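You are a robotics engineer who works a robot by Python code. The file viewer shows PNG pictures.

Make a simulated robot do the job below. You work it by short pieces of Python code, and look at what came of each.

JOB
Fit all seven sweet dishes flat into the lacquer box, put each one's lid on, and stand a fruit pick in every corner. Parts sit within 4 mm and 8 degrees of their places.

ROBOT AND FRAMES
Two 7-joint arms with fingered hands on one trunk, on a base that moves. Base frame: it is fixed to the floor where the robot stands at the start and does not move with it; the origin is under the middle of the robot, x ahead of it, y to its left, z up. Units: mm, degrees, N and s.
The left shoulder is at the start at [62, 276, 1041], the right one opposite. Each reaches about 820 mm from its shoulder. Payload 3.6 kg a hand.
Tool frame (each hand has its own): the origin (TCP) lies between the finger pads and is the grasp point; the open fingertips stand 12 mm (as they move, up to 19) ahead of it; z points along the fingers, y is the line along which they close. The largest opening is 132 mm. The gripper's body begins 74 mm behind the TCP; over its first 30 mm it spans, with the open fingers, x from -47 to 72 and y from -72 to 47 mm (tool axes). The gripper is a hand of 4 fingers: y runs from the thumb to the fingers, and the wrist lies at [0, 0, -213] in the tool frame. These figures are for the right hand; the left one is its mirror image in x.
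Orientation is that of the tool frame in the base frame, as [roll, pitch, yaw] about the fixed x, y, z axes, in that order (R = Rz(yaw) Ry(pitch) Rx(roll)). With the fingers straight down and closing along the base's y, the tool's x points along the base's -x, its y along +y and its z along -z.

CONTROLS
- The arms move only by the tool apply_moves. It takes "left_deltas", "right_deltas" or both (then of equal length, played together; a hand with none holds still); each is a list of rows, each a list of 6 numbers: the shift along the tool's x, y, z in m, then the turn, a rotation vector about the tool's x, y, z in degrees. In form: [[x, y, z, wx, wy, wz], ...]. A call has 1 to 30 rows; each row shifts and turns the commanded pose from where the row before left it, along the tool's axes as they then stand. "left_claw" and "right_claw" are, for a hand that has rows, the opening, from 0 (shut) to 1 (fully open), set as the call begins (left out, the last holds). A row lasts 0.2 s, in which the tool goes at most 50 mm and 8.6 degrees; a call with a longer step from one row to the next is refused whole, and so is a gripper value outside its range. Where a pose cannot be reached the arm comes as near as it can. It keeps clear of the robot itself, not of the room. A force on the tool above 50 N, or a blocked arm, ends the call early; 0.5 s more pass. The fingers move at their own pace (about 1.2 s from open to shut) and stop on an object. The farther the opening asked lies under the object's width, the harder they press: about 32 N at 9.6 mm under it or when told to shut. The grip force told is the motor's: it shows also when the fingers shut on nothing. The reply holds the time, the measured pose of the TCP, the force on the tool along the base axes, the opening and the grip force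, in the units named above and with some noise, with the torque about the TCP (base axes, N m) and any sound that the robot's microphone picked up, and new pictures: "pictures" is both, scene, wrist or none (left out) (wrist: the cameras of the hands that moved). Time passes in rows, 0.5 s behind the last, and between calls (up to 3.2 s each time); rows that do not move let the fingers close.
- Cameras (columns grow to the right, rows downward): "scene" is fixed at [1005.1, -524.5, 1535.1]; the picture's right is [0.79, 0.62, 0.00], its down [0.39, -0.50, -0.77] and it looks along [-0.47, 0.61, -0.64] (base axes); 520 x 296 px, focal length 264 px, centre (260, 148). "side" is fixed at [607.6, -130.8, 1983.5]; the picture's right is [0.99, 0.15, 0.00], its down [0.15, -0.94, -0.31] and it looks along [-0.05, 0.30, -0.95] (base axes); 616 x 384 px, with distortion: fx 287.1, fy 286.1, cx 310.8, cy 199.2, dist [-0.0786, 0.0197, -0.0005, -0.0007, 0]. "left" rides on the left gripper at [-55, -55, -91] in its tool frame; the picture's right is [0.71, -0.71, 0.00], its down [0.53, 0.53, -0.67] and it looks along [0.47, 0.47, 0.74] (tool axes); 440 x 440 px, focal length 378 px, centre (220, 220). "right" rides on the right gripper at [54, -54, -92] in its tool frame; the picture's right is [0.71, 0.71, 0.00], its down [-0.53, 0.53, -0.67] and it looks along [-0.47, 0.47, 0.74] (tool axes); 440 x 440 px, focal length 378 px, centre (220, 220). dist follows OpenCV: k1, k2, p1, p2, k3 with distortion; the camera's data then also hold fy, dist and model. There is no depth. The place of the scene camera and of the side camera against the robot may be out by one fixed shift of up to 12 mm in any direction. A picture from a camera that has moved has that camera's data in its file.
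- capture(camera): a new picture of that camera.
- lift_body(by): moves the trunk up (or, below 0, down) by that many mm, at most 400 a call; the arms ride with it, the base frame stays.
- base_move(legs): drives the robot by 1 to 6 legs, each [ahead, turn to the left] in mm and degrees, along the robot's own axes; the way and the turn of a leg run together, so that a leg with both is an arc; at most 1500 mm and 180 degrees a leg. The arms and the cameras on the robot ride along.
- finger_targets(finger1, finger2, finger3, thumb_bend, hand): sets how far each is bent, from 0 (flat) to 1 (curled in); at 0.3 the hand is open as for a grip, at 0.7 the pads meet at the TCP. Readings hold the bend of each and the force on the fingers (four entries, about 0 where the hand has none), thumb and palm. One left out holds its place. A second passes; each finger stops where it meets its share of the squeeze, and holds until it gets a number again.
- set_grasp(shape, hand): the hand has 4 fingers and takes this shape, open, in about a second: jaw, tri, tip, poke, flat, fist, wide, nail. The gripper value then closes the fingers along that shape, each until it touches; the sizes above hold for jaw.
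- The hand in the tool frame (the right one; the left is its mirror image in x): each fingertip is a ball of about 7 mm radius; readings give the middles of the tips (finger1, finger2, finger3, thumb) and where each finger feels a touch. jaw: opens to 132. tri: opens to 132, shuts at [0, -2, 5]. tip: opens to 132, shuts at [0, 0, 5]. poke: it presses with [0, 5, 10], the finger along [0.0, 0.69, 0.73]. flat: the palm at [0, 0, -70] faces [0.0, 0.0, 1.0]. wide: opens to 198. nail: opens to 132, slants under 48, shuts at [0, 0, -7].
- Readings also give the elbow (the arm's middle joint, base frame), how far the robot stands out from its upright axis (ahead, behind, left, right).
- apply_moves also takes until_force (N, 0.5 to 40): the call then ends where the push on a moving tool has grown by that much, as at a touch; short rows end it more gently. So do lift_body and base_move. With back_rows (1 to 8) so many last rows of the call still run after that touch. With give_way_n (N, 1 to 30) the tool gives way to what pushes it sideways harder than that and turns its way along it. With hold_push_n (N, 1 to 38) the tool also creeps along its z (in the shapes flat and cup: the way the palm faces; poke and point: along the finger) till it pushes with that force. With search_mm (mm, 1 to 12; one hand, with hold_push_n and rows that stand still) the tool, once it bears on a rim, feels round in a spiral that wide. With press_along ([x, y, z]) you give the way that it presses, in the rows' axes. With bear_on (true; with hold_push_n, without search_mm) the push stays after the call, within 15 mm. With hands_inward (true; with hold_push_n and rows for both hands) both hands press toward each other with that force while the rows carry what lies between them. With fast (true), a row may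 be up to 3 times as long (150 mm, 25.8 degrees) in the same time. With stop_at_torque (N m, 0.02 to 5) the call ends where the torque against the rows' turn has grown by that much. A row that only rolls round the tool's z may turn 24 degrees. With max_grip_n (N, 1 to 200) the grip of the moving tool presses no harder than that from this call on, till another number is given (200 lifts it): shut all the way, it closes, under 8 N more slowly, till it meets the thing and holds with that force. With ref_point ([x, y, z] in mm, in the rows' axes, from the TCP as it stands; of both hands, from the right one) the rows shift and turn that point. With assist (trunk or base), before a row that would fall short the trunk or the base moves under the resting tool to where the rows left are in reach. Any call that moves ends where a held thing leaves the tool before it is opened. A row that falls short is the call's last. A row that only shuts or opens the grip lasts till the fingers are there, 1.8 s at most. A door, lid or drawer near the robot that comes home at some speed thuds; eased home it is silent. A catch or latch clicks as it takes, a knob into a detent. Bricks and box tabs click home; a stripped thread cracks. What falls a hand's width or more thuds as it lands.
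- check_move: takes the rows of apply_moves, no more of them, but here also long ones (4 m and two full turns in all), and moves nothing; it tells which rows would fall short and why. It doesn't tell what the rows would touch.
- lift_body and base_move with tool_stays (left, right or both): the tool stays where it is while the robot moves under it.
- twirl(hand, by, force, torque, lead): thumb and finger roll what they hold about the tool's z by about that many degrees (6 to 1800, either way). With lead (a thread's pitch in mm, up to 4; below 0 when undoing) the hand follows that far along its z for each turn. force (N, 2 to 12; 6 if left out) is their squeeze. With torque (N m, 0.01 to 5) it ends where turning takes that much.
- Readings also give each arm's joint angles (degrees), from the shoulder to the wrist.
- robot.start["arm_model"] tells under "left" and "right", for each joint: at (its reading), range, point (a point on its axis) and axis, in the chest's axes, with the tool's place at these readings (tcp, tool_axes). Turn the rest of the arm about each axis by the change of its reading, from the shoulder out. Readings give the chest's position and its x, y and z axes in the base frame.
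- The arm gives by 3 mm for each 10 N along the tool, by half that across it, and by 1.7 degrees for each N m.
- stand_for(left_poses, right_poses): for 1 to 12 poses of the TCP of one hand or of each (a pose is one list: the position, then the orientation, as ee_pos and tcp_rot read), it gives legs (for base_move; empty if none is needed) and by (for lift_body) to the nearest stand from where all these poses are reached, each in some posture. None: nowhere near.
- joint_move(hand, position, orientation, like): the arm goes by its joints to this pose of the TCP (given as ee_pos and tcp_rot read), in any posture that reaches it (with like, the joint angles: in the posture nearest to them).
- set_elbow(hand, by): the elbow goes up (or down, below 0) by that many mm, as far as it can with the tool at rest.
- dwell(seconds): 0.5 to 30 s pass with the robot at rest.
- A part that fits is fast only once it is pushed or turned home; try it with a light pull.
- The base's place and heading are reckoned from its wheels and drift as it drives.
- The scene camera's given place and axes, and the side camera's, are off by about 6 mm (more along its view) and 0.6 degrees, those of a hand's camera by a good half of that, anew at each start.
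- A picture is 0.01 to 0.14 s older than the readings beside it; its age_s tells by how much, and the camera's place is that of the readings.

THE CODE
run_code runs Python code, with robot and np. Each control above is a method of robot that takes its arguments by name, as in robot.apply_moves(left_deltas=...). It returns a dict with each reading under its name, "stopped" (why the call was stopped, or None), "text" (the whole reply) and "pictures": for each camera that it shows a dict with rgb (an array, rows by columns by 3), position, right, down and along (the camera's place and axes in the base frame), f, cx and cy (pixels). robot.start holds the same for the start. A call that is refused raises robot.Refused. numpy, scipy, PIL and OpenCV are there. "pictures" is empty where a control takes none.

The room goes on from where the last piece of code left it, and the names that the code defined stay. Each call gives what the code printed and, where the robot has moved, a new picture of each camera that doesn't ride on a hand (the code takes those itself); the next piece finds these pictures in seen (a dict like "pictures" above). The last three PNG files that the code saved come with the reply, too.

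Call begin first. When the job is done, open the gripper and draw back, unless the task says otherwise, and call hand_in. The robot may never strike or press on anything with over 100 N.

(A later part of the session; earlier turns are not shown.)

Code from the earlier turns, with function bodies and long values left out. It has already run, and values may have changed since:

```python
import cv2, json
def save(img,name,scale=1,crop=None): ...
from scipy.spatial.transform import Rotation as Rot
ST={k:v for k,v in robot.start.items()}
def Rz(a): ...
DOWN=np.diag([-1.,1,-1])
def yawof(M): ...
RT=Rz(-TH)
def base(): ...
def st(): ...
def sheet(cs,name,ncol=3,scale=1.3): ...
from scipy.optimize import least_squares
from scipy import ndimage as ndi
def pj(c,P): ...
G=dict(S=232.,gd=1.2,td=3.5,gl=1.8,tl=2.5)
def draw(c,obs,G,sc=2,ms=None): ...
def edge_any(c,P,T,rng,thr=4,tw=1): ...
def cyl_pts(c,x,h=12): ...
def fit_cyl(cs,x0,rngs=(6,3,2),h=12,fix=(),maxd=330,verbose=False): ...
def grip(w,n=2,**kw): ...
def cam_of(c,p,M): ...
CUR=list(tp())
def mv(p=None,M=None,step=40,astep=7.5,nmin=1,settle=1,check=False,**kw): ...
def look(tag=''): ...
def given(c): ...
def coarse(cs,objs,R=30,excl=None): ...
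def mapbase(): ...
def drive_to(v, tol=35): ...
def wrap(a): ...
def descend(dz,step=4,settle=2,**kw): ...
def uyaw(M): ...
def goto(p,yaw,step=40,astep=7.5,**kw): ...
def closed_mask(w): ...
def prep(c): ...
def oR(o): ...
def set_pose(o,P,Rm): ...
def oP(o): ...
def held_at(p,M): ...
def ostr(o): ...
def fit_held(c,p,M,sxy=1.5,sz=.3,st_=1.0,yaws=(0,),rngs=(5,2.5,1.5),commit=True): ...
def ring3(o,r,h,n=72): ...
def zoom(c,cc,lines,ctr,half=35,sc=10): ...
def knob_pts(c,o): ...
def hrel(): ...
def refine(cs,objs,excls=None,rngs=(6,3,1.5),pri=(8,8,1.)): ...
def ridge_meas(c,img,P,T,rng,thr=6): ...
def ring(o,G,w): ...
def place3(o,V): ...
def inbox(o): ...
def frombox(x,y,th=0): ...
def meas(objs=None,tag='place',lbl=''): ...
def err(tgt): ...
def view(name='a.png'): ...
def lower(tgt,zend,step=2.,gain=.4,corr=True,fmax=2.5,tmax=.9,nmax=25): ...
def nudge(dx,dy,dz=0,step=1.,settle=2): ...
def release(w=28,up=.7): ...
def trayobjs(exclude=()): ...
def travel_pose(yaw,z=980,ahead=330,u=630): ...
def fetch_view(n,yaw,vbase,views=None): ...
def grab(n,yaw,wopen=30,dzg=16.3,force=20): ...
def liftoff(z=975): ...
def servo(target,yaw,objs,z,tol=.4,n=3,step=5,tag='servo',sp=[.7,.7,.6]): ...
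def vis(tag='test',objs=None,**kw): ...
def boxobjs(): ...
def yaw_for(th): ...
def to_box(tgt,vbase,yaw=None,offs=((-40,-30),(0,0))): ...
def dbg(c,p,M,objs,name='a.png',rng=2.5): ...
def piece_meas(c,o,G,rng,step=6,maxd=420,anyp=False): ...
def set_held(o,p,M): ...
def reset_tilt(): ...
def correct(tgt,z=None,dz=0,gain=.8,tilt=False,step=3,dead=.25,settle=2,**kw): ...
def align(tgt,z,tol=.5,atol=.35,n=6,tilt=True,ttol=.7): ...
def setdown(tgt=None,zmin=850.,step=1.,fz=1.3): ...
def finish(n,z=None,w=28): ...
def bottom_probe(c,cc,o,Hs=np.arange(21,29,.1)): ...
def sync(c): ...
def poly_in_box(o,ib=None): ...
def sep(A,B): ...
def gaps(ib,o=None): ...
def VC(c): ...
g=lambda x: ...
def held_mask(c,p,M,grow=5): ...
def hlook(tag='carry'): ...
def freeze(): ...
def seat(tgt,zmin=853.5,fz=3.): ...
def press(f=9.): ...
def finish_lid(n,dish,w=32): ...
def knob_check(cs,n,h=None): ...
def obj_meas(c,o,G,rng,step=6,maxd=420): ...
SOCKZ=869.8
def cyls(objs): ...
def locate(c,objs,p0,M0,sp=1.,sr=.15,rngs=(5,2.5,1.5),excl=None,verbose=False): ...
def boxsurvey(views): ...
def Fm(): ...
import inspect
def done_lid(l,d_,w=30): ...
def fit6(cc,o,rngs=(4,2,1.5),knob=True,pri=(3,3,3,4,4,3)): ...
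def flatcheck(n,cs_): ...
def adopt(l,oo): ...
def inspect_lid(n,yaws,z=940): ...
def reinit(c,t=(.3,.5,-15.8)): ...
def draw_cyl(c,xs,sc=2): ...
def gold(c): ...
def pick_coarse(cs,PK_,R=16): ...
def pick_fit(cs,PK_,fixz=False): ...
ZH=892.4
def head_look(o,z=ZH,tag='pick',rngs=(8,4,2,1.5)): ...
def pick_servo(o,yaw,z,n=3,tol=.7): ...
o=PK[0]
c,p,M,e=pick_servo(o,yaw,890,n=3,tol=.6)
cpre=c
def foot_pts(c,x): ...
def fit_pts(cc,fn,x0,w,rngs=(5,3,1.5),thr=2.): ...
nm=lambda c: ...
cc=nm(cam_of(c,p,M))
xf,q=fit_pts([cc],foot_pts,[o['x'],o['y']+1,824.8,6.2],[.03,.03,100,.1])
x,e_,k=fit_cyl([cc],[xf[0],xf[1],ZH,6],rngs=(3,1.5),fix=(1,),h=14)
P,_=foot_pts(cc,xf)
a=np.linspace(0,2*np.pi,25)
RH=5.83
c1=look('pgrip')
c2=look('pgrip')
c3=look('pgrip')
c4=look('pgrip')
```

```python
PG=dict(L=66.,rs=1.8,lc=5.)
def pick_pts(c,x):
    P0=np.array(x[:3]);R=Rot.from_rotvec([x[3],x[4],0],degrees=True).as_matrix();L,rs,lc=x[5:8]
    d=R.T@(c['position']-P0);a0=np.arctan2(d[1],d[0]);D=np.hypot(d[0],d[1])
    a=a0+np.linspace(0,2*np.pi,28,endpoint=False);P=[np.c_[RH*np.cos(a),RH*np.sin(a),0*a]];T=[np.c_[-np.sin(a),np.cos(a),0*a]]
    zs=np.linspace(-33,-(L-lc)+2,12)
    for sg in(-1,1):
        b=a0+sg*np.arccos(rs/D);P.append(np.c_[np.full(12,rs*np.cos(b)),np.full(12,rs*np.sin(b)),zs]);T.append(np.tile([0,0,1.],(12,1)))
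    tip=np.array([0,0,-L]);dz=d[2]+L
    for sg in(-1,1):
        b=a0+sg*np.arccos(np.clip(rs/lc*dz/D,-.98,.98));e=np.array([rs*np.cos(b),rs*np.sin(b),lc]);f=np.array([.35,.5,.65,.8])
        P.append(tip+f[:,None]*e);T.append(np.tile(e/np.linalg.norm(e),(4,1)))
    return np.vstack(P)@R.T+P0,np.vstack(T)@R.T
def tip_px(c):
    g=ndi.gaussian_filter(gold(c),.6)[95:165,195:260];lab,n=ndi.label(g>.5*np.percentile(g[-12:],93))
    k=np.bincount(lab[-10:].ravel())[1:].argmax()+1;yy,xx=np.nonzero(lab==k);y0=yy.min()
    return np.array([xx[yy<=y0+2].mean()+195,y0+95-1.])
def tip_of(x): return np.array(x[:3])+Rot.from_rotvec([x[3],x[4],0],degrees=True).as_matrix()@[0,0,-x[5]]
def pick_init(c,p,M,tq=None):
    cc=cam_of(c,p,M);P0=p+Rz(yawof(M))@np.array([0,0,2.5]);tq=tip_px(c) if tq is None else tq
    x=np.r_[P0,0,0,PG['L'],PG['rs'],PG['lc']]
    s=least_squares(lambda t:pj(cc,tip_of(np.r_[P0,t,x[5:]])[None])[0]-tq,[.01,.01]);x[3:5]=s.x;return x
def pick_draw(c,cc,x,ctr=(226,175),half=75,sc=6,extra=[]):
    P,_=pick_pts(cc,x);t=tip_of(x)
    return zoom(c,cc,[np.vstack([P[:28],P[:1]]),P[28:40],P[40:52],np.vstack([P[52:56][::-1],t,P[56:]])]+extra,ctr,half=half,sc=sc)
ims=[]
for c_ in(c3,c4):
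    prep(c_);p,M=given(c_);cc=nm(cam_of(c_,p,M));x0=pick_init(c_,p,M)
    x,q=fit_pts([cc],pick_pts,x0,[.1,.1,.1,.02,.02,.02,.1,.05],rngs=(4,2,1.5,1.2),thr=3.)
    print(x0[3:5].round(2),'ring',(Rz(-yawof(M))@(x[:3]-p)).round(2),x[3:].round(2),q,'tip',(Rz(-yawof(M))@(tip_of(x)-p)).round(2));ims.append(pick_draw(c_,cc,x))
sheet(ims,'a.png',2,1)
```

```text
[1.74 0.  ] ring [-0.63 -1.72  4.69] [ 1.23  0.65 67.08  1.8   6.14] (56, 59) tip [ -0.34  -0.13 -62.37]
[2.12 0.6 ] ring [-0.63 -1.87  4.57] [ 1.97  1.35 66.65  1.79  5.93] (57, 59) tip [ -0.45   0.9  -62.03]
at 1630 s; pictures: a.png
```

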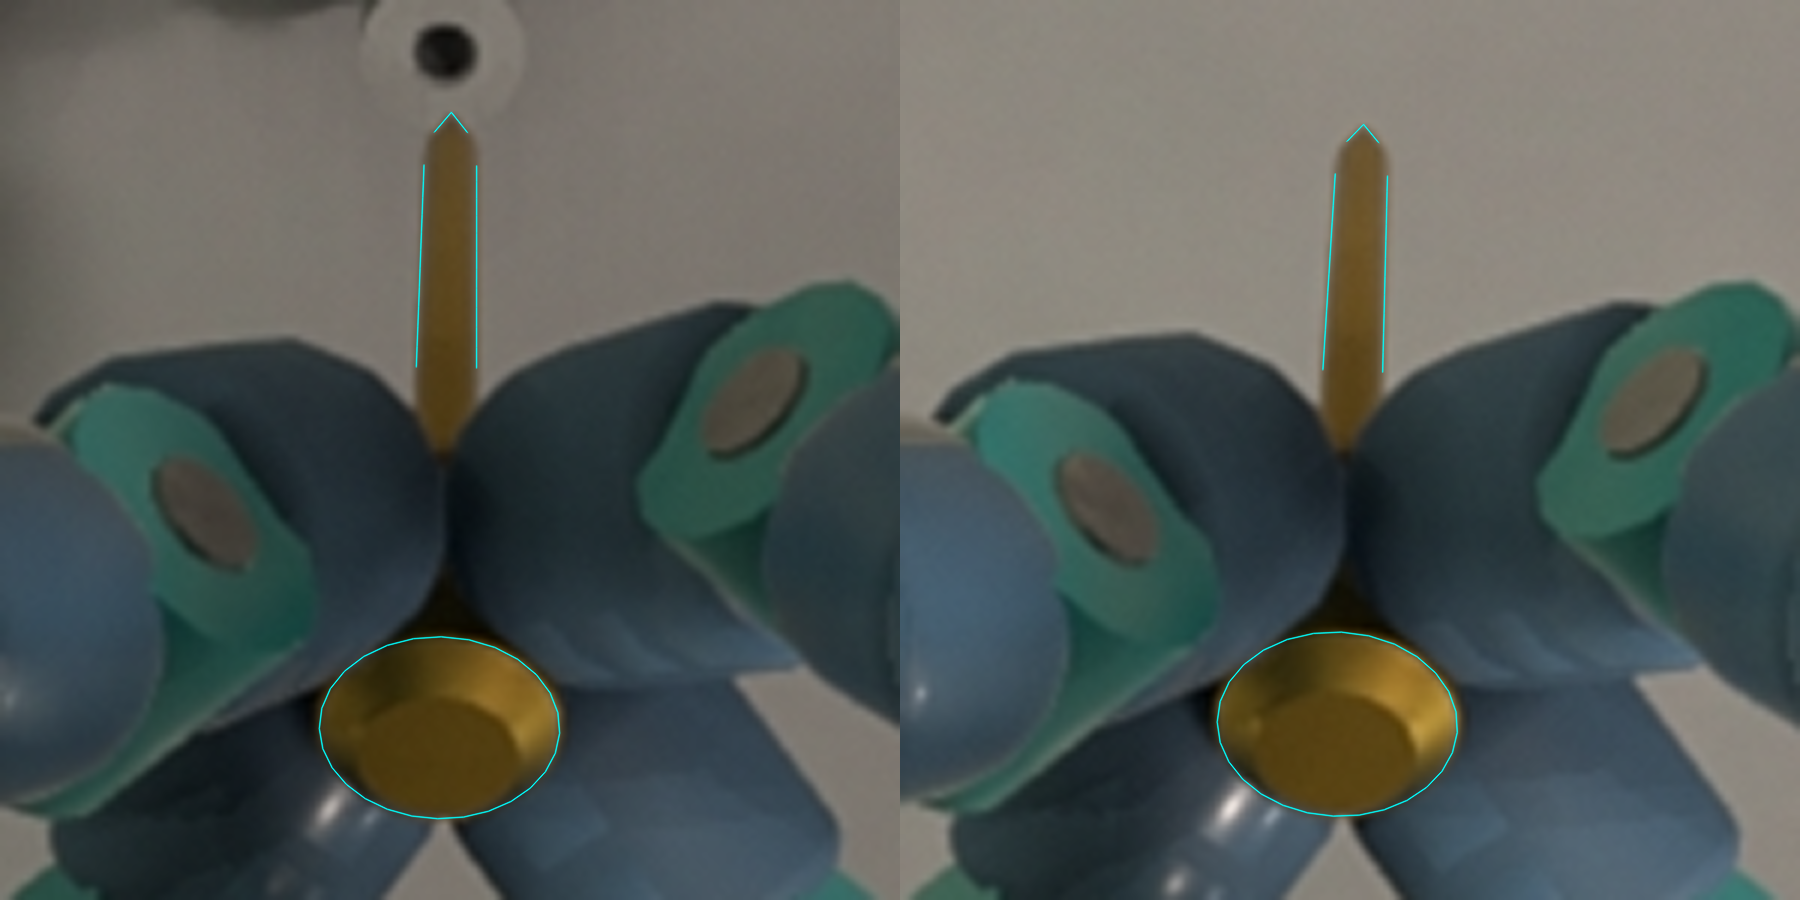

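```python
PG.update(L=67.,rs=1.8,lc=6.)
PH={}
def pick_hfit(c,p,M,track=True):
    prep(c);cc=nm(cam_of(c,p,M));cand=[];Ry=Rz(yawof(M));rad=Ry@np.array([1,1,0])/2**.5
    inits=[]
    try: inits.append(pick_init(c,p,M))
    except Exception as e_: pass
    if track and PH:
        ax=M@PH['ax'];rv=np.degrees(np.cross([0,0,1],ax));inits.append(np.r_[p+M@PH['t'],rv[:2],PG['L'],PG['rs'],PG['lc']])
    for x0 in inits:
        x=x0.copy()
        for rng in(4,2,1.5,1.2):
            P,T=pick_pts(cc,x);q,n,ok,b=edge_any(cc,P,T,rng,thr=3.)
            def f(y):
                y=np.r_[y,x0[5:]];R=Rot.from_rotvec([y[3],y[4],0],degrees=True).as_matrix();g=y[:3]+R@[0,0,-6]-(p+M@[0,0,3.])
                return np.r_[((pj(cc,pick_pts(cc,y)[0])-q)*n).sum(1)[ok],(g@rad-.1)*1.5,(y[:3]-x0[:3])*.05,(y[3:5]-x0[3:5])*.02]
            s=least_squares(f,x[:5],loss='cauchy',f_scale=max(.4,rng/4));x[:5]=s.x
        r=np.full(len(ok),9.);r[ok]=s.fun[:ok.sum()];cand.append((int((abs(r[28:])<.5).sum()),int((abs(r[52:])<.6).sum()),int((abs(r[:28])<.6).sum()),x))
    b=max(cand,key=lambda a:a[0]+a[1]+.5*a[2]);x=b[3];R=Rot.from_rotvec([x[3],x[4],0],degrees=True).as_matrix()
    PH.update(t=M.T@(x[:3]-p),ax=M.T@R[:,2],q=b[:3]);return x
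def phrel(): return 'ring %s tip %s q %s'%((DOWN@PH['t']).round(2),(DOWN@(PH['t']-PH['ax']*PG['L'])).round(2),PH['q'])
for c_ in(c3,c4): pick_hfit(c_,*given(c_));print(phrel())
mv([630,base()[1]+320,1000],step=20,check=True);goto(CUR[0],-7,astep=5);c=look('pcarry');pick_hfit(c,*given(c));print(phrel())
drive_to(-20);c=look('pcarry');pick_hfit(c,*given(c));print(phrel());st()
def sock(sx,sy):
    T=frombox(126.2*sx,126.2*sy,0);return np.array([T[0],T[1],SOCKZ])
S=sock(-1,-1);cs=[]
for dx,dy in((60,60),(20,20)):
    goto([S[0]+dx,S[1]+dy,985],-7,step=20);c=look('pcarry');x=pick_hfit(c,*given(c));print(phrel());cs.append(c)
sheet([draw(cam_of(c,*given(c)),boxobjs(),G) for c in cs],'a.png',2,1)
```

```text
ring [-0.6  -1.67  4.62] tip [-4.000e-02 -8.000e-02 -6.236e+01] q (32, 8, 27)
ring [-0.56 -1.79  4.41] tip [ 2.000e-02  1.220e+00 -6.252e+01] q (32, 8, 26)
ring [-0.59 -2.01  4.41] tip [-2.000e-02  8.100e-01 -6.253e+01] q (32, 8, 24)
base [100.7 -23.8  83.9] map [ 68.4 -35.   89.8]
ring [-0.54 -1.87  4.43] tip [ -0.47   0.5  -62.53] q (25, 8, 25)
t 1641.3 p [721.8 304.5 999. ] yaw -6.4 tilt [-0.5  0.4] F [ 0.1  1.  -0.6] w 16.2 g 16.0 q [ 28  90 -18  89  92 -98   7] elb [ 699.   19. 1178.] stop None
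ring [-0.41 -1.74  4.15] tip [-1.000e-02  6.700e-01 -6.281e+01] q (32, 8, 26)
ring [-0.71 -1.98  4.55] tip [ 1.800e-01 -1.000e-02 -6.241e+01] q (22, 5, 22)
at 1645 s; pictures: scene, side, a.png
```

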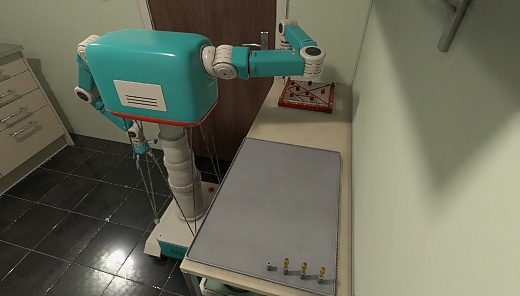

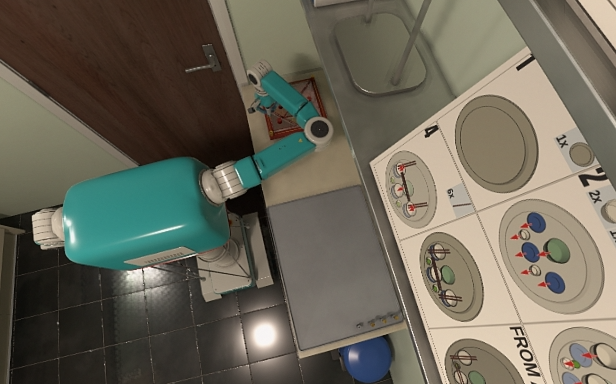

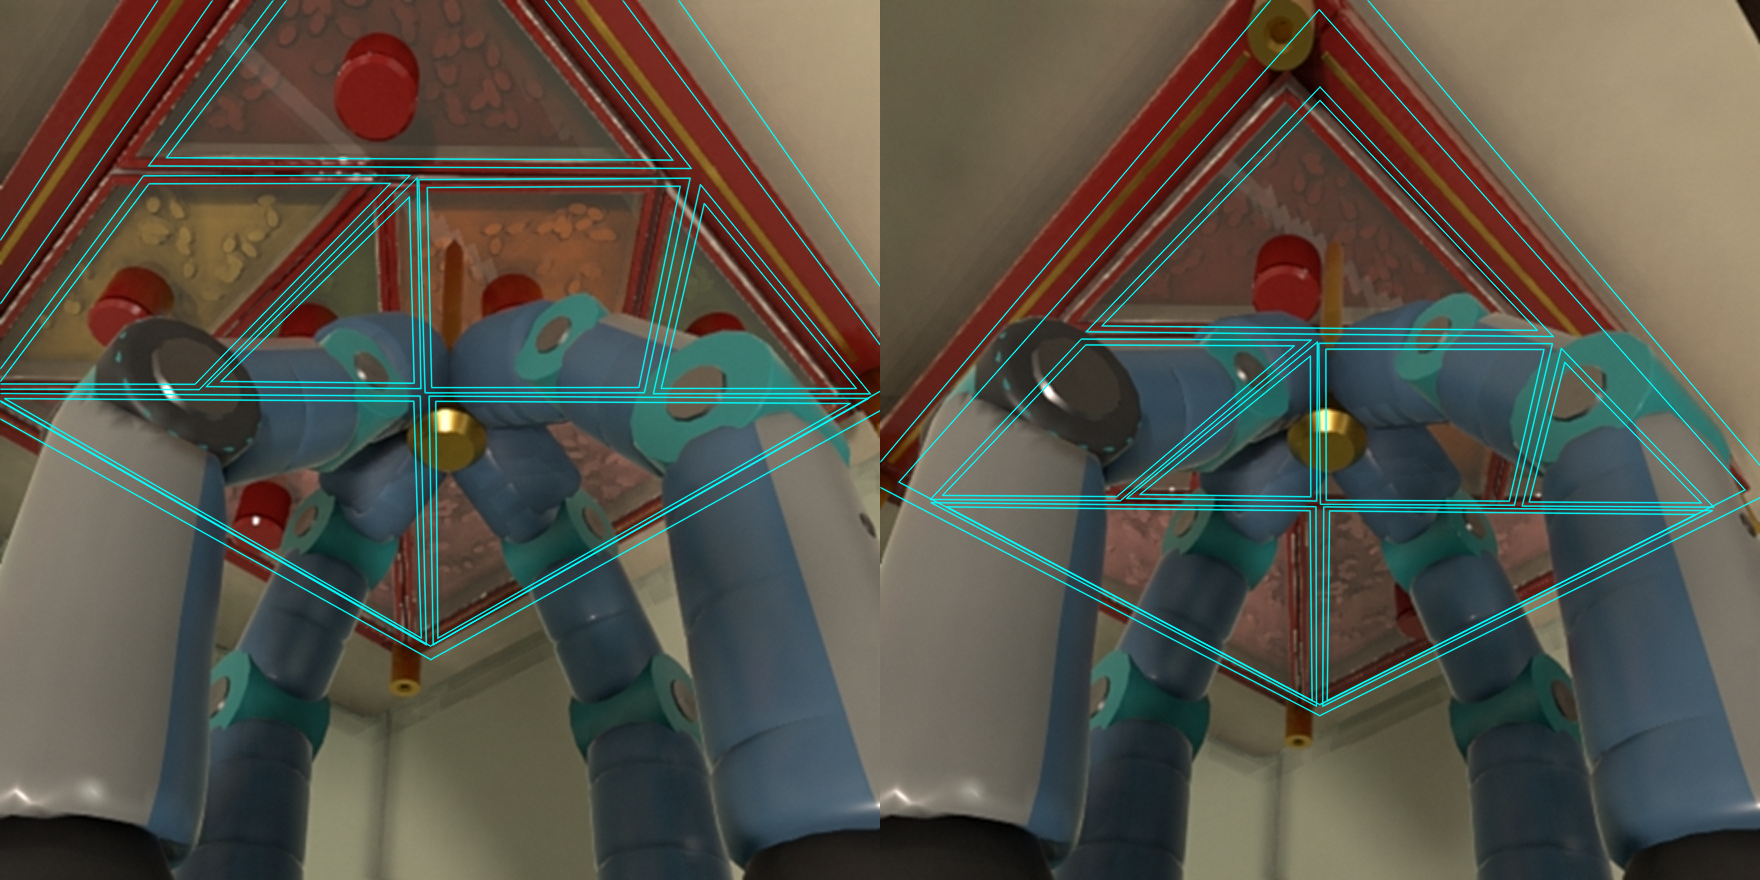

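```python
RH=6.0
coarse(cs,boxobjs(),R=18);refine(cs,boxobjs());sync(cs[-1])
def sock_pts(c,x):
    X,Y,Z,r,ri=x;d=c['position'][:2]-[X,Y];L=np.linalg.norm(d);a0=np.arctan2(d[1],d[0]);da=np.arccos(min(r/L,.99))
    a=a0+np.linspace(0,2*np.pi,24,endpoint=False);P=[np.c_[X+r*np.cos(a),Y+r*np.sin(a),np.full(24,Z)]];T=[np.c_[-np.sin(a),np.cos(a),0*a]]
    a=a0+np.linspace(0,2*np.pi,12,endpoint=False);P.append(np.c_[X+ri*np.cos(a),Y+ri*np.sin(a),np.full(12,Z)]);T.append(np.c_[-np.sin(a),np.cos(a),0*a])
    zs=np.linspace(Z-3,Z-16,5)
    for sg in(-1,1):
        b=a0+sg*da;P.append(np.c_[np.full(5,X+r*np.cos(b)),np.full(5,Y+r*np.sin(b)),zs]);T.append(np.tile([0,0,1.],(5,1)))
    return np.vstack(P),np.vstack(T)
def pick_mask(cc,x,w=3):
    m=np.zeros((440,440),np.uint8);t=tip_of(x);q=pj(cc,np.array([t+(x[:3]-t)*.04,x[:3]]))
    cv2.line(m,tuple(int(v) for v in q[0].round()),tuple(int(v) for v in q[1].round()),1,10+2*w);return m>0
PL={}
def pmeas(sk,lbl='',refit=True):
    c=look('pplace');prep(c);p0,M0=given(c)
    old=dict(PH);x=pick_hfit(c,p0,M0)
    if not refit or (old and (PH['q'][0]<16 or np.linalg.norm(PH['ax']-old['ax'])>.05)):
        q_=PH['q'];PH.update(old);PH['q']=('kept',)+q_
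    ax=M0@PH['ax'];x=np.r_[p0+M0@PH['t'],np.degrees(np.cross([0,0,1],ax))[:2],PG['L'],PG['rs'],PG['lc']];ex=pick_mask(cam_of(c,p0,M0),x)
    p,M,e,n,sd=locate(c,boxobjs(),p0,M0,sp=[.8,.8,.6],sr=[.07,.07,.09],excl=ex,rngs=(5,3,1.5));c['vis']=(p,M)
    cc=cam_of(c,p,M);cc['mask']=c['mask']|ex;S=sock(*sk)
    xs,q=fit_pts([cc],sock_pts,np.r_[S,7.65,3.5],[.1,.1,100,100,.5],rngs=(3,1.5),thr=4.)
    ax=M@PH['ax'];ring_=p+M@PH['t'];tip=ring_-ax*PG['L'];x=np.r_[ring_,np.degrees(np.cross([0,0,1],ax))[:2],PG['L'],PG['rs'],PG['lc']]
    Sm=xs[:3] if q[0]>=20 and np.linalg.norm(xs[:2]-S[:2])<2.5 else S
    F=RT@ST['right_contact_force'];PL.update(c=c,cc=cc,p=p,M=M,x=x,tip=tip,ring=ring_,S=Sm,xs=xs,ax=ax)
    print('%s#%d tip-sock %s ring-sock %s tilt %s | sockfit %s ri %.2f %s | n %d pq %s hz %.1f F %s'%(lbl,c['id'],(tip-Sm).round(2),(ring_-Sm).round(2),x[3:5].round(2),(xs[:2]-S[:2]).round(2),xs[4],q,n,PH['q'],-PH['t'][2],F.round(1)))
def pshow(half=85,sc=6):
    P,_=sock_pts(PL['cc'],PL['xs']);return pick_draw(PL['c'],PL['cc'],PL['x'],ctr=(226,160),half=half,sc=sc,extra=[np.vstack([P[:24],P[:1]]),np.vstack([P[24:36],P[24:25]])])
def pcorrect(h,tilt=True,step=5,settle=2):
    e=PL['S']+[0,0,h]-PL['tip'];n=np.linalg.norm(e[:2]);e[:2]*=0 if n<.3 else max(.4*n,n-.7)/n
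    tl=PL['x'][3:5];Rc=Rot.from_rotvec(np.r_[-tl*.8,0],degrees=True).as_matrix() if tilt and np.linalg.norm(tl)>.6 else np.eye(3)
    arm=PL['p']-PL['tip'];return mv(CUR[0]+e+Rc@arm-arm,Rc@CUR[1],step=step,astep=2.,settle=settle)
sk=(-1,-1);S=sock(*sk)
goto([S[0],S[1],SOCKZ+65+35],-7,step=12);pmeas(sk);pcorrect(22);pmeas(sk)
sheet([draw(PL['cc'],boxobjs(),G),pshow(88,5)],'a.png',2,1)
```

```text
coarse [ 7.5 -7.5] 0 score 4879 next 2140
refine [-0.91  0.49 -0.46] sd [0.4  0.4  0.06] pts [(280, 283), (142, 146)] max corr [0.12 0.05 0.9  0.02 0.04 0.06]
#700 tip-sock [ 0.29 -0.48 39.07] ring-sock [ -0.55  -1.97 106.05] tilt [ 1.27 -0.72] | sockfit [-0.17 -0.52] ri 3.98 (21, 38) | n 122 pq ('kept', 13, 8, 24) hz 4.6 F [0.4 0.9 0.1]
#701 tip-sock [-0.78  3.42 20.03] ring-sock [ 0.45  2.76 87.02] tilt [0.56 1.05] | sockfit [-0.44 -0.24] ri 4.02 (13, 43) | n 129 pq (23, 8, 25) hz 2.8 F [ 0.5  0.3 -0.2]
at 1648 s; pictures: scene, side, a.png
```

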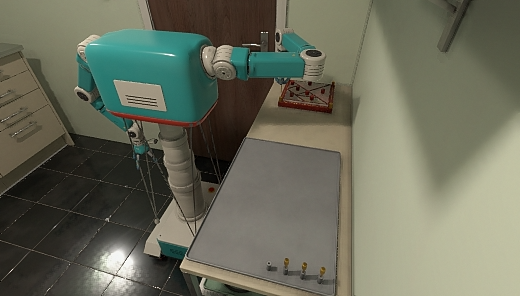

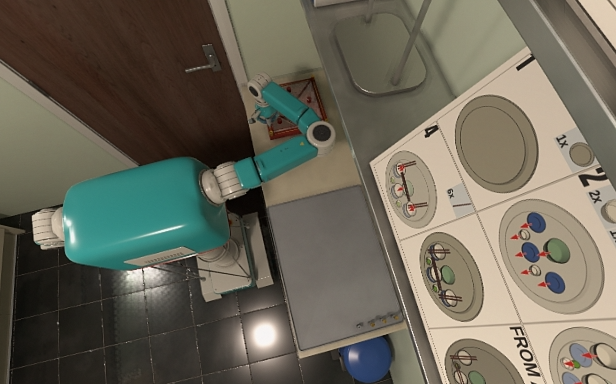

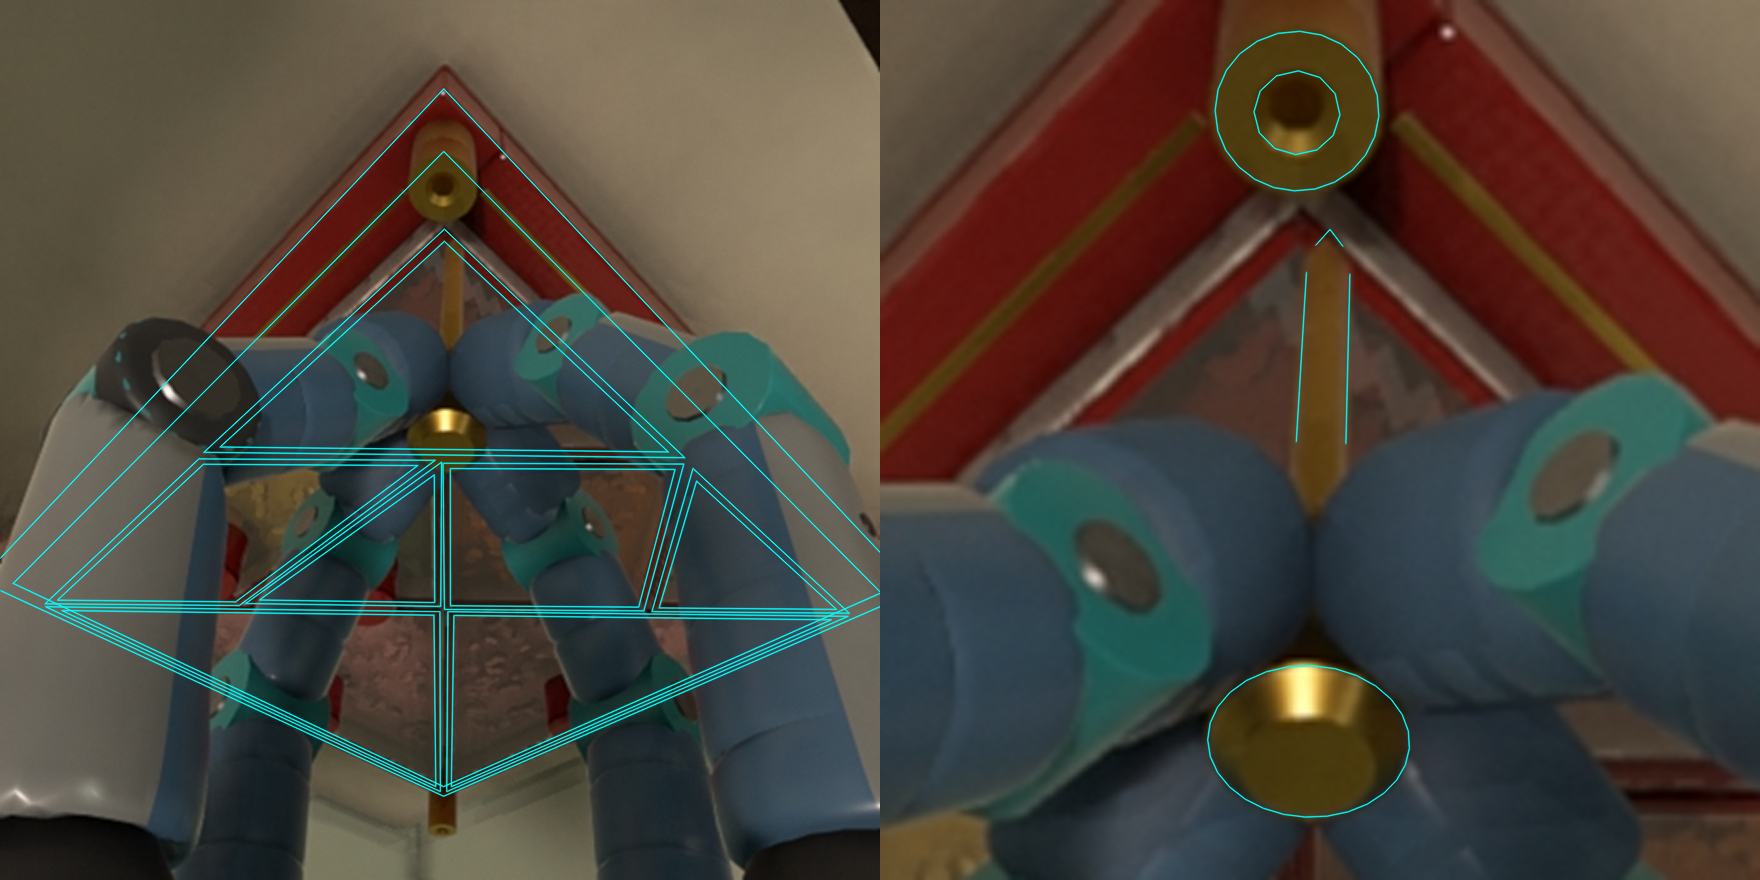

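```python
src=inspect.getsource(pmeas).replace("np.r_[S,7.65,3.5],[.1,.1,100,100,.5]","np.r_[S,7.95,4.],[.1,.1,100,3,3]").replace("ri %.2f %s","r %.2f %s").replace("xs[4],q,n","xs[3],q,n");exec(src)
ims=[]
for h in(18,12,7,3):
    pcorrect(h,step=3);pmeas(sk);ims.append(pshow(80,5))
sheet(ims,'a.png',4,.55);save(ims[-1],'b.png',1)
```

```text
#702 tip-sock [ 1.06 -0.03 17.3 ] ring-sock [ 7.90e-01 -7.00e-02  8.43e+01] tilt [ 0.04 -0.24] | sockfit [-0.39 -0.2 ] r 8.04 (39, 41) | n 106 pq (18, 7, 23) hz 2.7 F [ 0.7  0.1 -0.6]
#703 tip-sock [ 1.99 -0.06 11.81] ring-sock [ 1.22 -0.37 78.8 ] tilt [ 0.26 -0.66] | sockfit [-0.3  -0.27] r 8.05 (40, 41) | n 115 pq (19, 8, 25) hz 2.4 F [-0.2  0.2 -0.4]
#704 tip-sock [ 0.02 -0.15  6.03] ring-sock [-0.22 -0.5  73.03] tilt [ 0.3  -0.21] | sockfit [-0.18 -0.32] r 8.03 (32, 34) | n 111 pq ('kept', 23, 8, 16) hz 2.4 F [ 0.8 -0.4 -0.1]
#705 tip-sock [0.01 0.26 4.37] ring-sock [-2.600e-01 -4.000e-02  7.136e+01] tilt [ 0.26 -0.23] | sockfit [-0.34 -0.35] r 8.04 (33, 37) | n 114 pq ('kept', 12, 8, 24) hz 2.4 F [ 0.2  0.2 -0.5]
at 1653 s; pictures: scene, side, a.png, b.png
```

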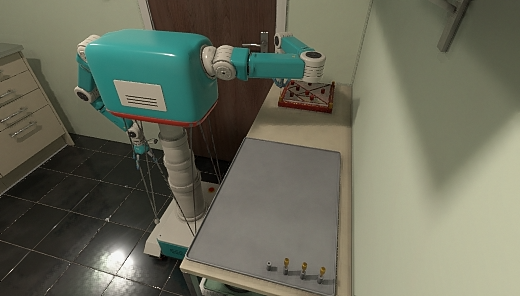

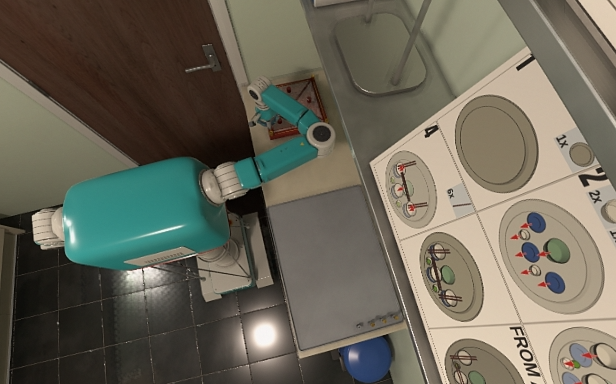

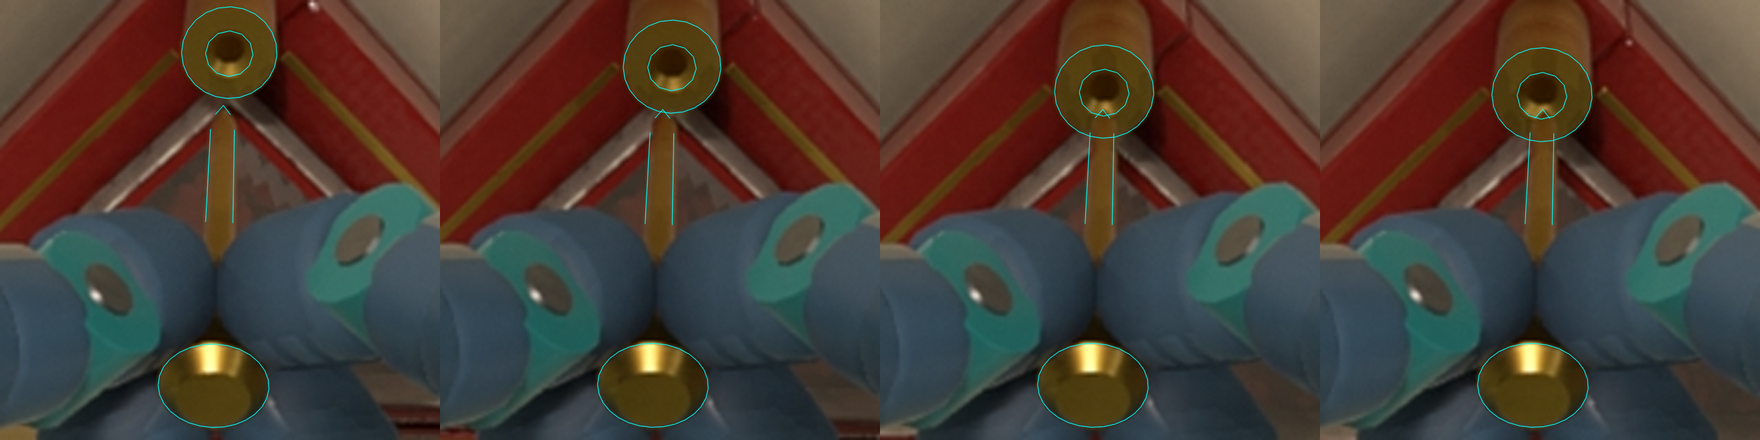

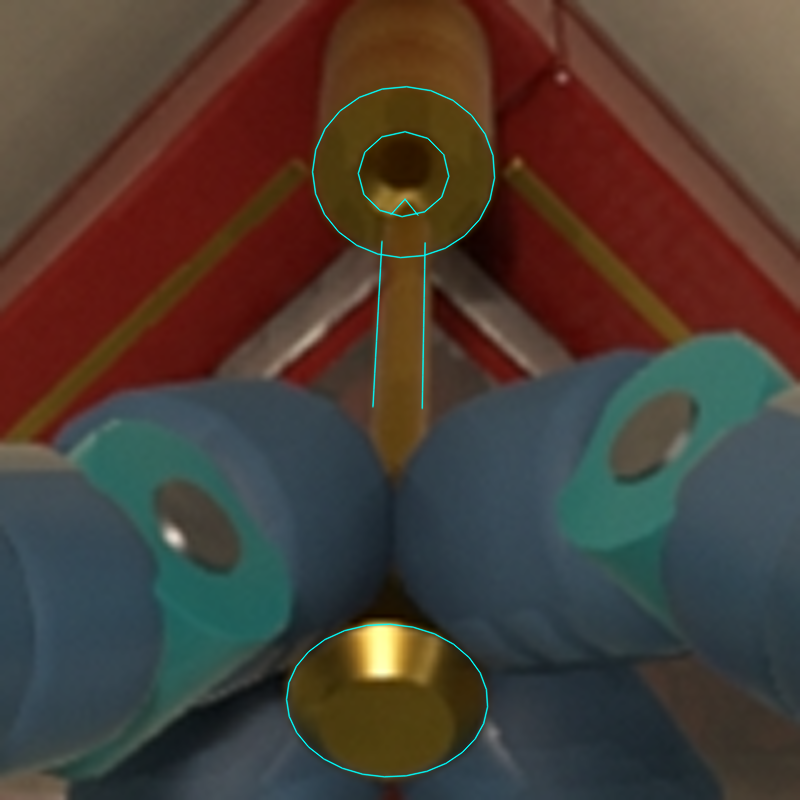

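```python
def pinsert(sk,hmin=-32,step=2.5,fz=3.):
    for k in range(22):
        h=PL['tip'][2]-PL['S'][2]
        if h<hmin: return 'depth'
        e=PL['S']-(PL['tip'] if h>-4 else PL['ring']-PL['ax']*6);e[2]=0;n=np.linalg.norm(e);e*=0 if n<.4 else .45
        e[2]=-(step if h>-17 else 1.5);mv(CUR[0]+e,step=1.3,settle=2);pmeas(sk,refit=False);F=RT@ST['right_contact_force']
        s=[l for l in ST['text'].split('\n') if 'sound' in l.lower() or 'click' in l.lower()]
        if s: print(s)
        if ST['stopped'] or F[2]>fz or np.hypot(F[0],F[1])>4: return 'force'
    return 'steps'
print(pinsert(sk));save(pshow(85,5),'a.png',1)
```

```text
#706 tip-sock [ 1.23 -0.15  2.74] ring-sock [ 0.93 -0.44 69.74] tilt [ 0.25 -0.26] | sockfit [-0.47 -0.26] r 8.04 (33, 35) | n 116 pq ('kept', 15, 8, 24) hz 2.4 F [ 0.4 -0.6  0.5]
#707 tip-sock [ 0.53 -0.43  0.41] ring-sock [ 0.34 -0.7  67.41] tilt [ 0.23 -0.17] | sockfit [-0.24 -0.26] r 8.02 (34, 35) | n 111 pq ('kept', 18, 6, 25) hz 2.4 F [-0.3 -0.2 -0.3]
#708 tip-sock [ 0.88 -0.2  -3.09] ring-sock [ 0.7  -0.44 63.91] tilt [ 0.2  -0.16] | sockfit [-0.07 -0.04] r 8.02 (34, 34) | n 107 pq ('kept', 13, 8, 23) hz 2.4 F [-0.1 -0.6 -0.7]
#709 tip-sock [-0.62  0.22 -4.87] ring-sock [-0.82 -0.14 62.13] tilt [ 0.31 -0.18] | sockfit [-0.38 -0.32] r 8.02 (34, 34) | n 109 pq ('kept', 18, 5, 24) hz 2.4 F [-0.3 -1.  -1.3]
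#710 tip-sock [ 0.06  0.28 -8.19] ring-sock [-1.300e-01 -2.000e-02  5.881e+01] tilt [ 0.26 -0.17] | sockfit [ 0.27 -0.16] r 8.00 (32, 32) | n 115 pq ('kept', 15, 4, 25) hz 2.4 F [ 0.4 -0.2  0.6]
#711 tip-sock [-0.68  0.09 -9.37] ring-sock [-0.93 -0.1  57.63] tilt [ 0.16 -0.21] | sockfit [-0.35 -0.21] r 8.05 (31, 32) | n 108 pq ('kept', 12, 6, 23) hz 2.4 F [0.2 1.2 0.3]
#712 tip-sock [ -0.27   0.07 -11.13] ring-sock [-0.53 -0.2  55.87] tilt [ 0.23 -0.22] | sockfit [-0.36 -0.12] r 8.04 (30, 30) | n 120 pq ('kept', 18, 5, 24) hz 2.4 F [0.2 0.6 0.1]
#713 tip-sock [  0.81   0.69 -14.5 ] ring-sock [ 0.58  0.36 52.5 ] tilt [ 0.28 -0.2 ] | sockfit [-0.43 -0.01] r 8.00 (29, 30) | n 114 pq ('kept', 18, 3, 23) hz 2.4 F [-1.3  0.3 -0.4]
#714 tip-sock [  0.12   0.34 -16.59] ring-sock [ 0.    0.1  50.41] tilt [ 0.2 -0.1] | sockfit [-0.19 -0.3 ] r 8.06 (26, 26) | n 120 pq ('kept', 12, 3, 23) hz 2.4 F [0.3 0.2 0. ]
#715 tip-sock [  0.31  -0.26 -18.46] ring-sock [ 0.2  -0.49 48.54] tilt [ 0.19 -0.09] | sockfit [-0.04 -0.28] r 8.11 (22, 22) | n 128 pq ('kept', 15, 4, 24) hz 2.4 F [ 0.6 -0.8  0.5]
#716 tip-sock [ -0.57   0.21 -21.83] ring-sock [-0.78 -0.07 45.17] tilt [ 0.24 -0.18] | sockfit [-0.16  0.15] r 8.02 (19, 20) | n 150 pq ('kept', 7, 1, 24) hz 2.4 F [-0.  -0.1  0. ]
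#717 tip-sock [ -0.57  -0.16 -23.28] ring-sock [-0.74 -0.32 43.72] tilt [ 0.14 -0.15] | sockfit [-0.21  0.2 ] r 8.04 (16, 18) | n 141 pq ('kept', 10, 0, 23) hz 2.4 F [ 0.4 -0.4  0. ]
#718 tip-sock [  0.53  -0.47 -23.99] ring-sock [ 0.41 -0.74 43.01] tilt [ 0.23 -0.1 ] | sockfit [-0.14 -0.02] r 8.07 (18, 19) | n 132 pq ('kept', 8, 3, 25) hz 2.4 F [-0.1  0.   1.6]
#719 tip-sock [ -0.48   0.32 -24.1 ] ring-sock [-6.80e-01  1.00e-02  4.29e+01] tilt [ 0.26 -0.18] | sockfit [-0.14  0.05] r 8.05 (16, 18) | n 134 pq ('kept', 10, 3, 27) hz 2.4 F [-1.3  0.2  3.9]
force
at 1671 s; pictures: scene, side, a.png
```

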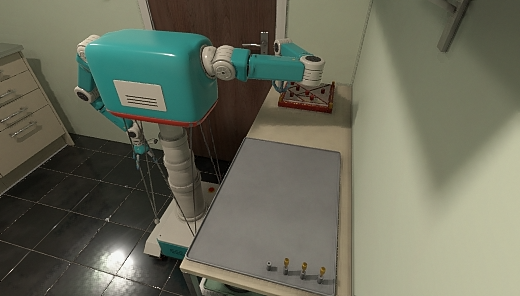

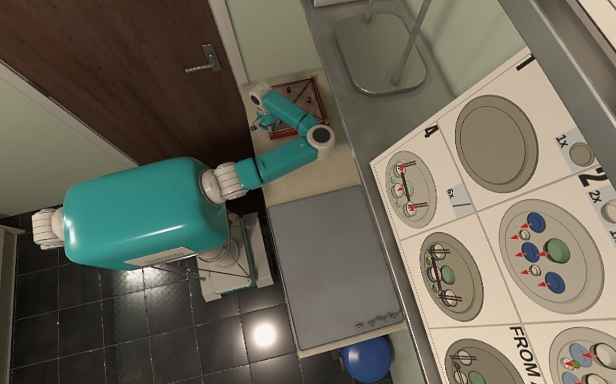

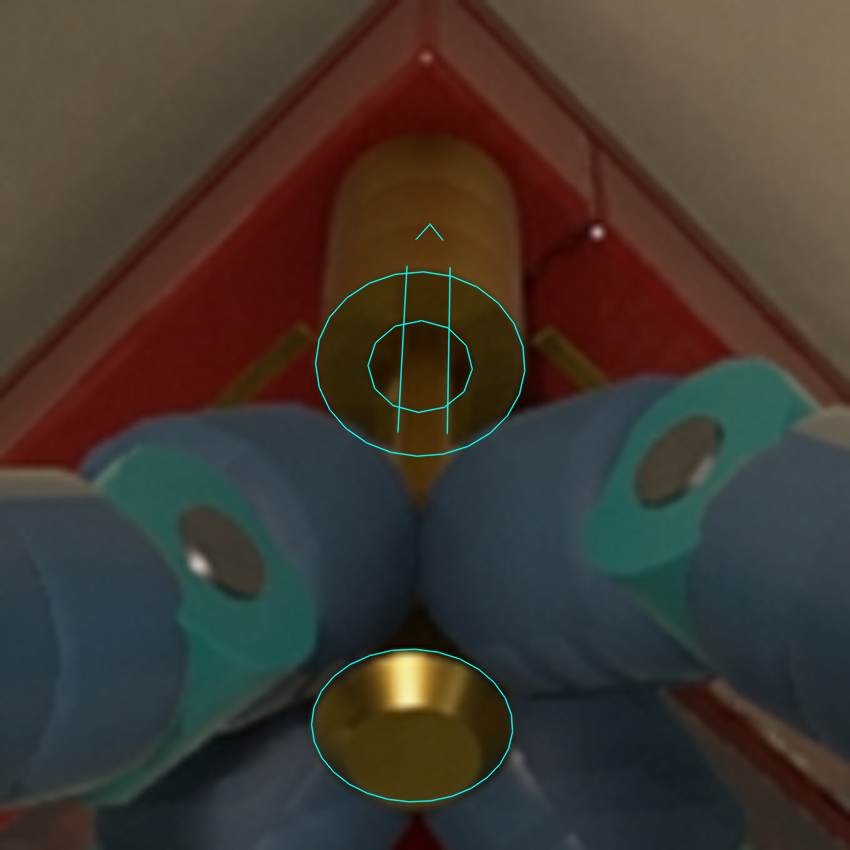

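```python
def ppush(sk,f=7.):
    n=0
    for k in range(4):
        descend(.8,step=1.,settle=3);n+=.8;F=RT@ST['right_contact_force']
        if F[2]>f: break
    pmeas(sk,'pushed ',refit=False);sync(PL['c'])
    for k in range(5):
        descend(-.8,step=1.,settle=3);F=RT@ST['right_contact_force']
        if F[2]<2.5: break
    pmeas(sk,'eased ',refit=False)
def prelease():
    grip(24,4);grip(34,3);print('released',ST['right_grip_width'],ST['right_finger forces'],(RT@ST['right_contact_force']).round(1));c=look('prel')
    if max(ST['right_finger forces'])>1.: raise RuntimeError('a finger still touches')
    descend(-30,step=4,settle=0);mv([CUR[0][0],CUR[0][1],1000],step=15);PH.clear();return c
ppush(sk);c5=prelease();c6=look('prel')
sheet([c5['rgb'],c6['rgb']],'a.png',2,2)
```

```text
OFF [577.93 272.53 909.8 ] yaw -7.40 tilt [-1.38  0.28] wanted [577.69 271.37 904.94] yaw -7.00 tilt [-1.68  0.27]
pushed #720 tip-sock [  0.     1.43 -24.37] ring-sock [-0.28  1.08 42.63] tilt [ 0.3  -0.24] | sockfit [-0.13 -0.06] r 8.06 (17, 18) | n 137 pq ('kept', 13, 2, 27) hz 2.4 F [ 0.3 -1.2  7.1]
eased #721 tip-sock [ -0.18   0.6  -24.12] ring-sock [-0.33  0.29 42.88] tilt [ 0.26 -0.13] | sockfit [-0.03 -0.2 ] r 8.06 (17, 19) | n 141 pq ('kept', 18, 4, 26) hz 2.4 F [-0.1 -0.8  1.9]
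released 35.1 [0.0, 0.0, 0.0, 0.0, 0.0, 0.1] [-0.9  0.8  0.1]
OFF [578.98 272.95 995.1 ] yaw -7.40 tilt [-1.49  0.19] wanted [ 577.75  271.36 1000.  ] yaw -7.29 tilt [-1.46  0.14]
at 1686 s; pictures: scene, side, a.png
```

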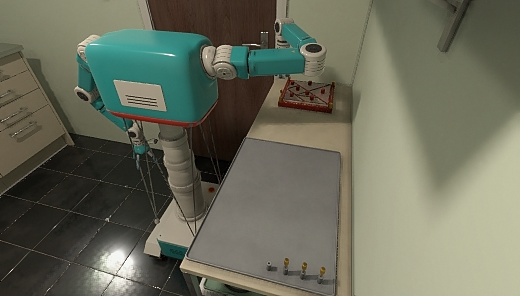

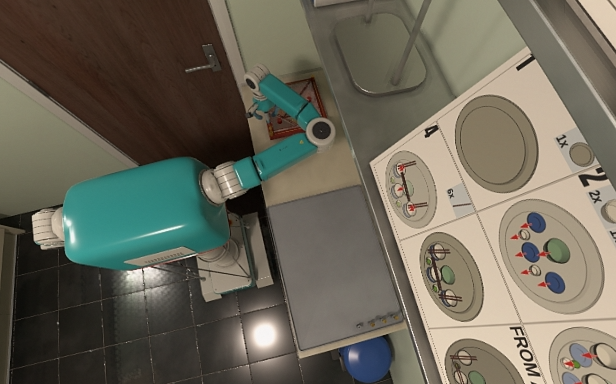

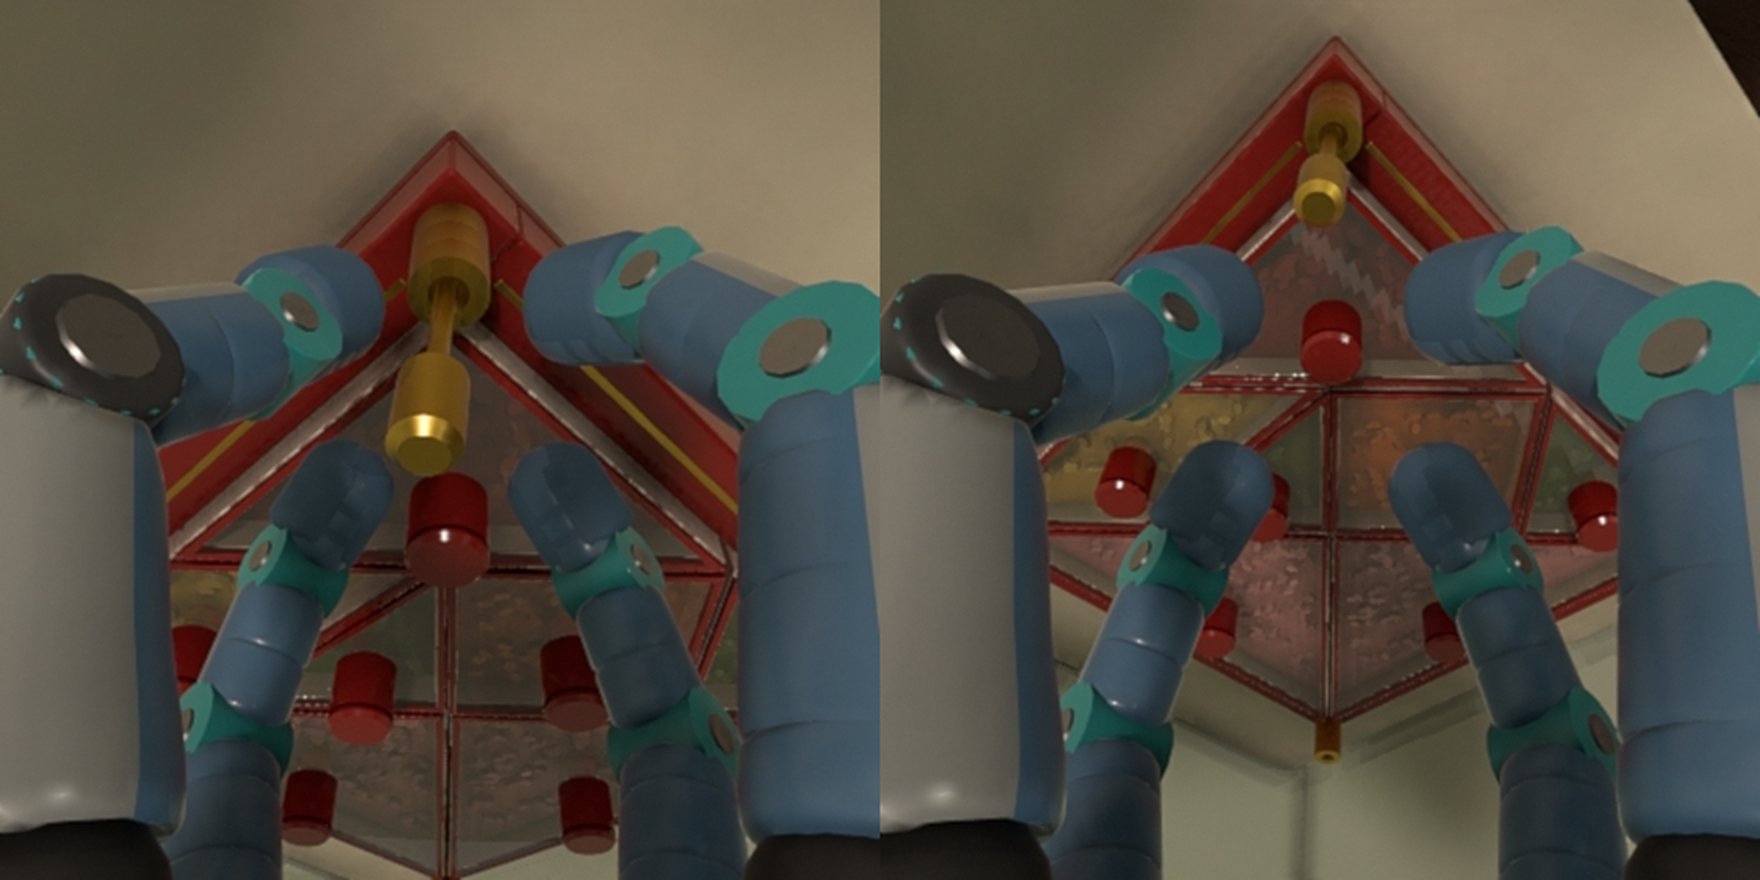

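```python
def standing_fit(sk,cs_,show=True):
    S=sock(*sk);cc=[VC(c) for c in cs_];ccn=[nm(c) for c in cc];ZR=SOCKZ+43
    g=np.arange(-6,6.1,.5);DD=np.stack(np.meshgrid(g,g),-1).reshape(-1,2);sc=np.zeros(len(DD))
    for c,k in zip(cs_,cc):
        im=ndi.gaussian_filter(gold(c)*(c['rgb'][...,1]>.55*c['rgb'][...,0]),1.);x0=np.r_[S[:2],ZR,6.]
        for P,sg in((cyl_pts(k,x0-[0,0,0,1.],12)[0],1),(cyl_pts(k,x0+[0,0,0,1.5],12)[0],-1)):
            A=(P[None]+np.c_[DD,np.zeros(len(DD))][:,None]).reshape(-1,3);q=pj(k,A);sc+=sg*ndi.map_coordinates(im,[q[:,1],q[:,0]],order=1,mode='nearest').reshape(len(DD),-1).sum(1)
    x,e,k=fit_cyl(cc,np.r_[S[:2]+DD[sc.argmax()],ZR,5.9],rngs=(3,1.5),fix=(3,),h=6)
    xs,q=fit_pts(cc,sock_pts,np.r_[S,8.03,4.],[.1,.1,1,3,3],rngs=(3,1.5),thr=4.)
    d=x[:3]-xs[:3];print(sk,'head-socket',d.round(2),'lean %.2f mm %.1f deg'%(np.hypot(*d[:2]),np.degrees(np.hypot(*d[:2])/67)),'res',e,k,'sock',(xs[:3]-S).round(2),q)
    a=np.linspace(0,2*np.pi,25)
    return [zoom(c,k,[np.c_[y[0]+y[3]*np.cos(a),y[1]+y[3]*np.sin(a),y[2]+0*a] for y in(x,xs)],pj(k,(S+[0,0,18])[None])[0],half=50,sc=5) for c,k in zip(cs_,cc)]
def inspect_pick(sk,yaws,z=985,off=12):
    S=sock(*sk);cs_=[]
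    for y in yaws:
        a=np.radians(y+225);goto([S[0]+off*np.cos(a),S[1]+off*np.sin(a),z],y);cs_.append(look('pchk'))
    for c in cs_: c['vis']=locate(c,boxobjs(),*given(c),sp=1.,sr=.08,rngs=(5,3,1.5))[:2]
    sync(cs_[-1]);ims=standing_fit(sk,cs_);sheet(ims,'a.png',len(ims),1);return cs_
mv(CUR[0]+[0,0,0]);grip(100,4)
cs=inspect_pick(sk,(-7,75,160))
```

```text
(-1, -1) head-socket [ 1.68 -1.72 43.48] lean 2.41 mm 2.1 deg res 0.16377467249299865 3 sock [-0.25 -0.19 -0.22] (102, 122)
at 1695 s; pictures: scene, side, a.png
```

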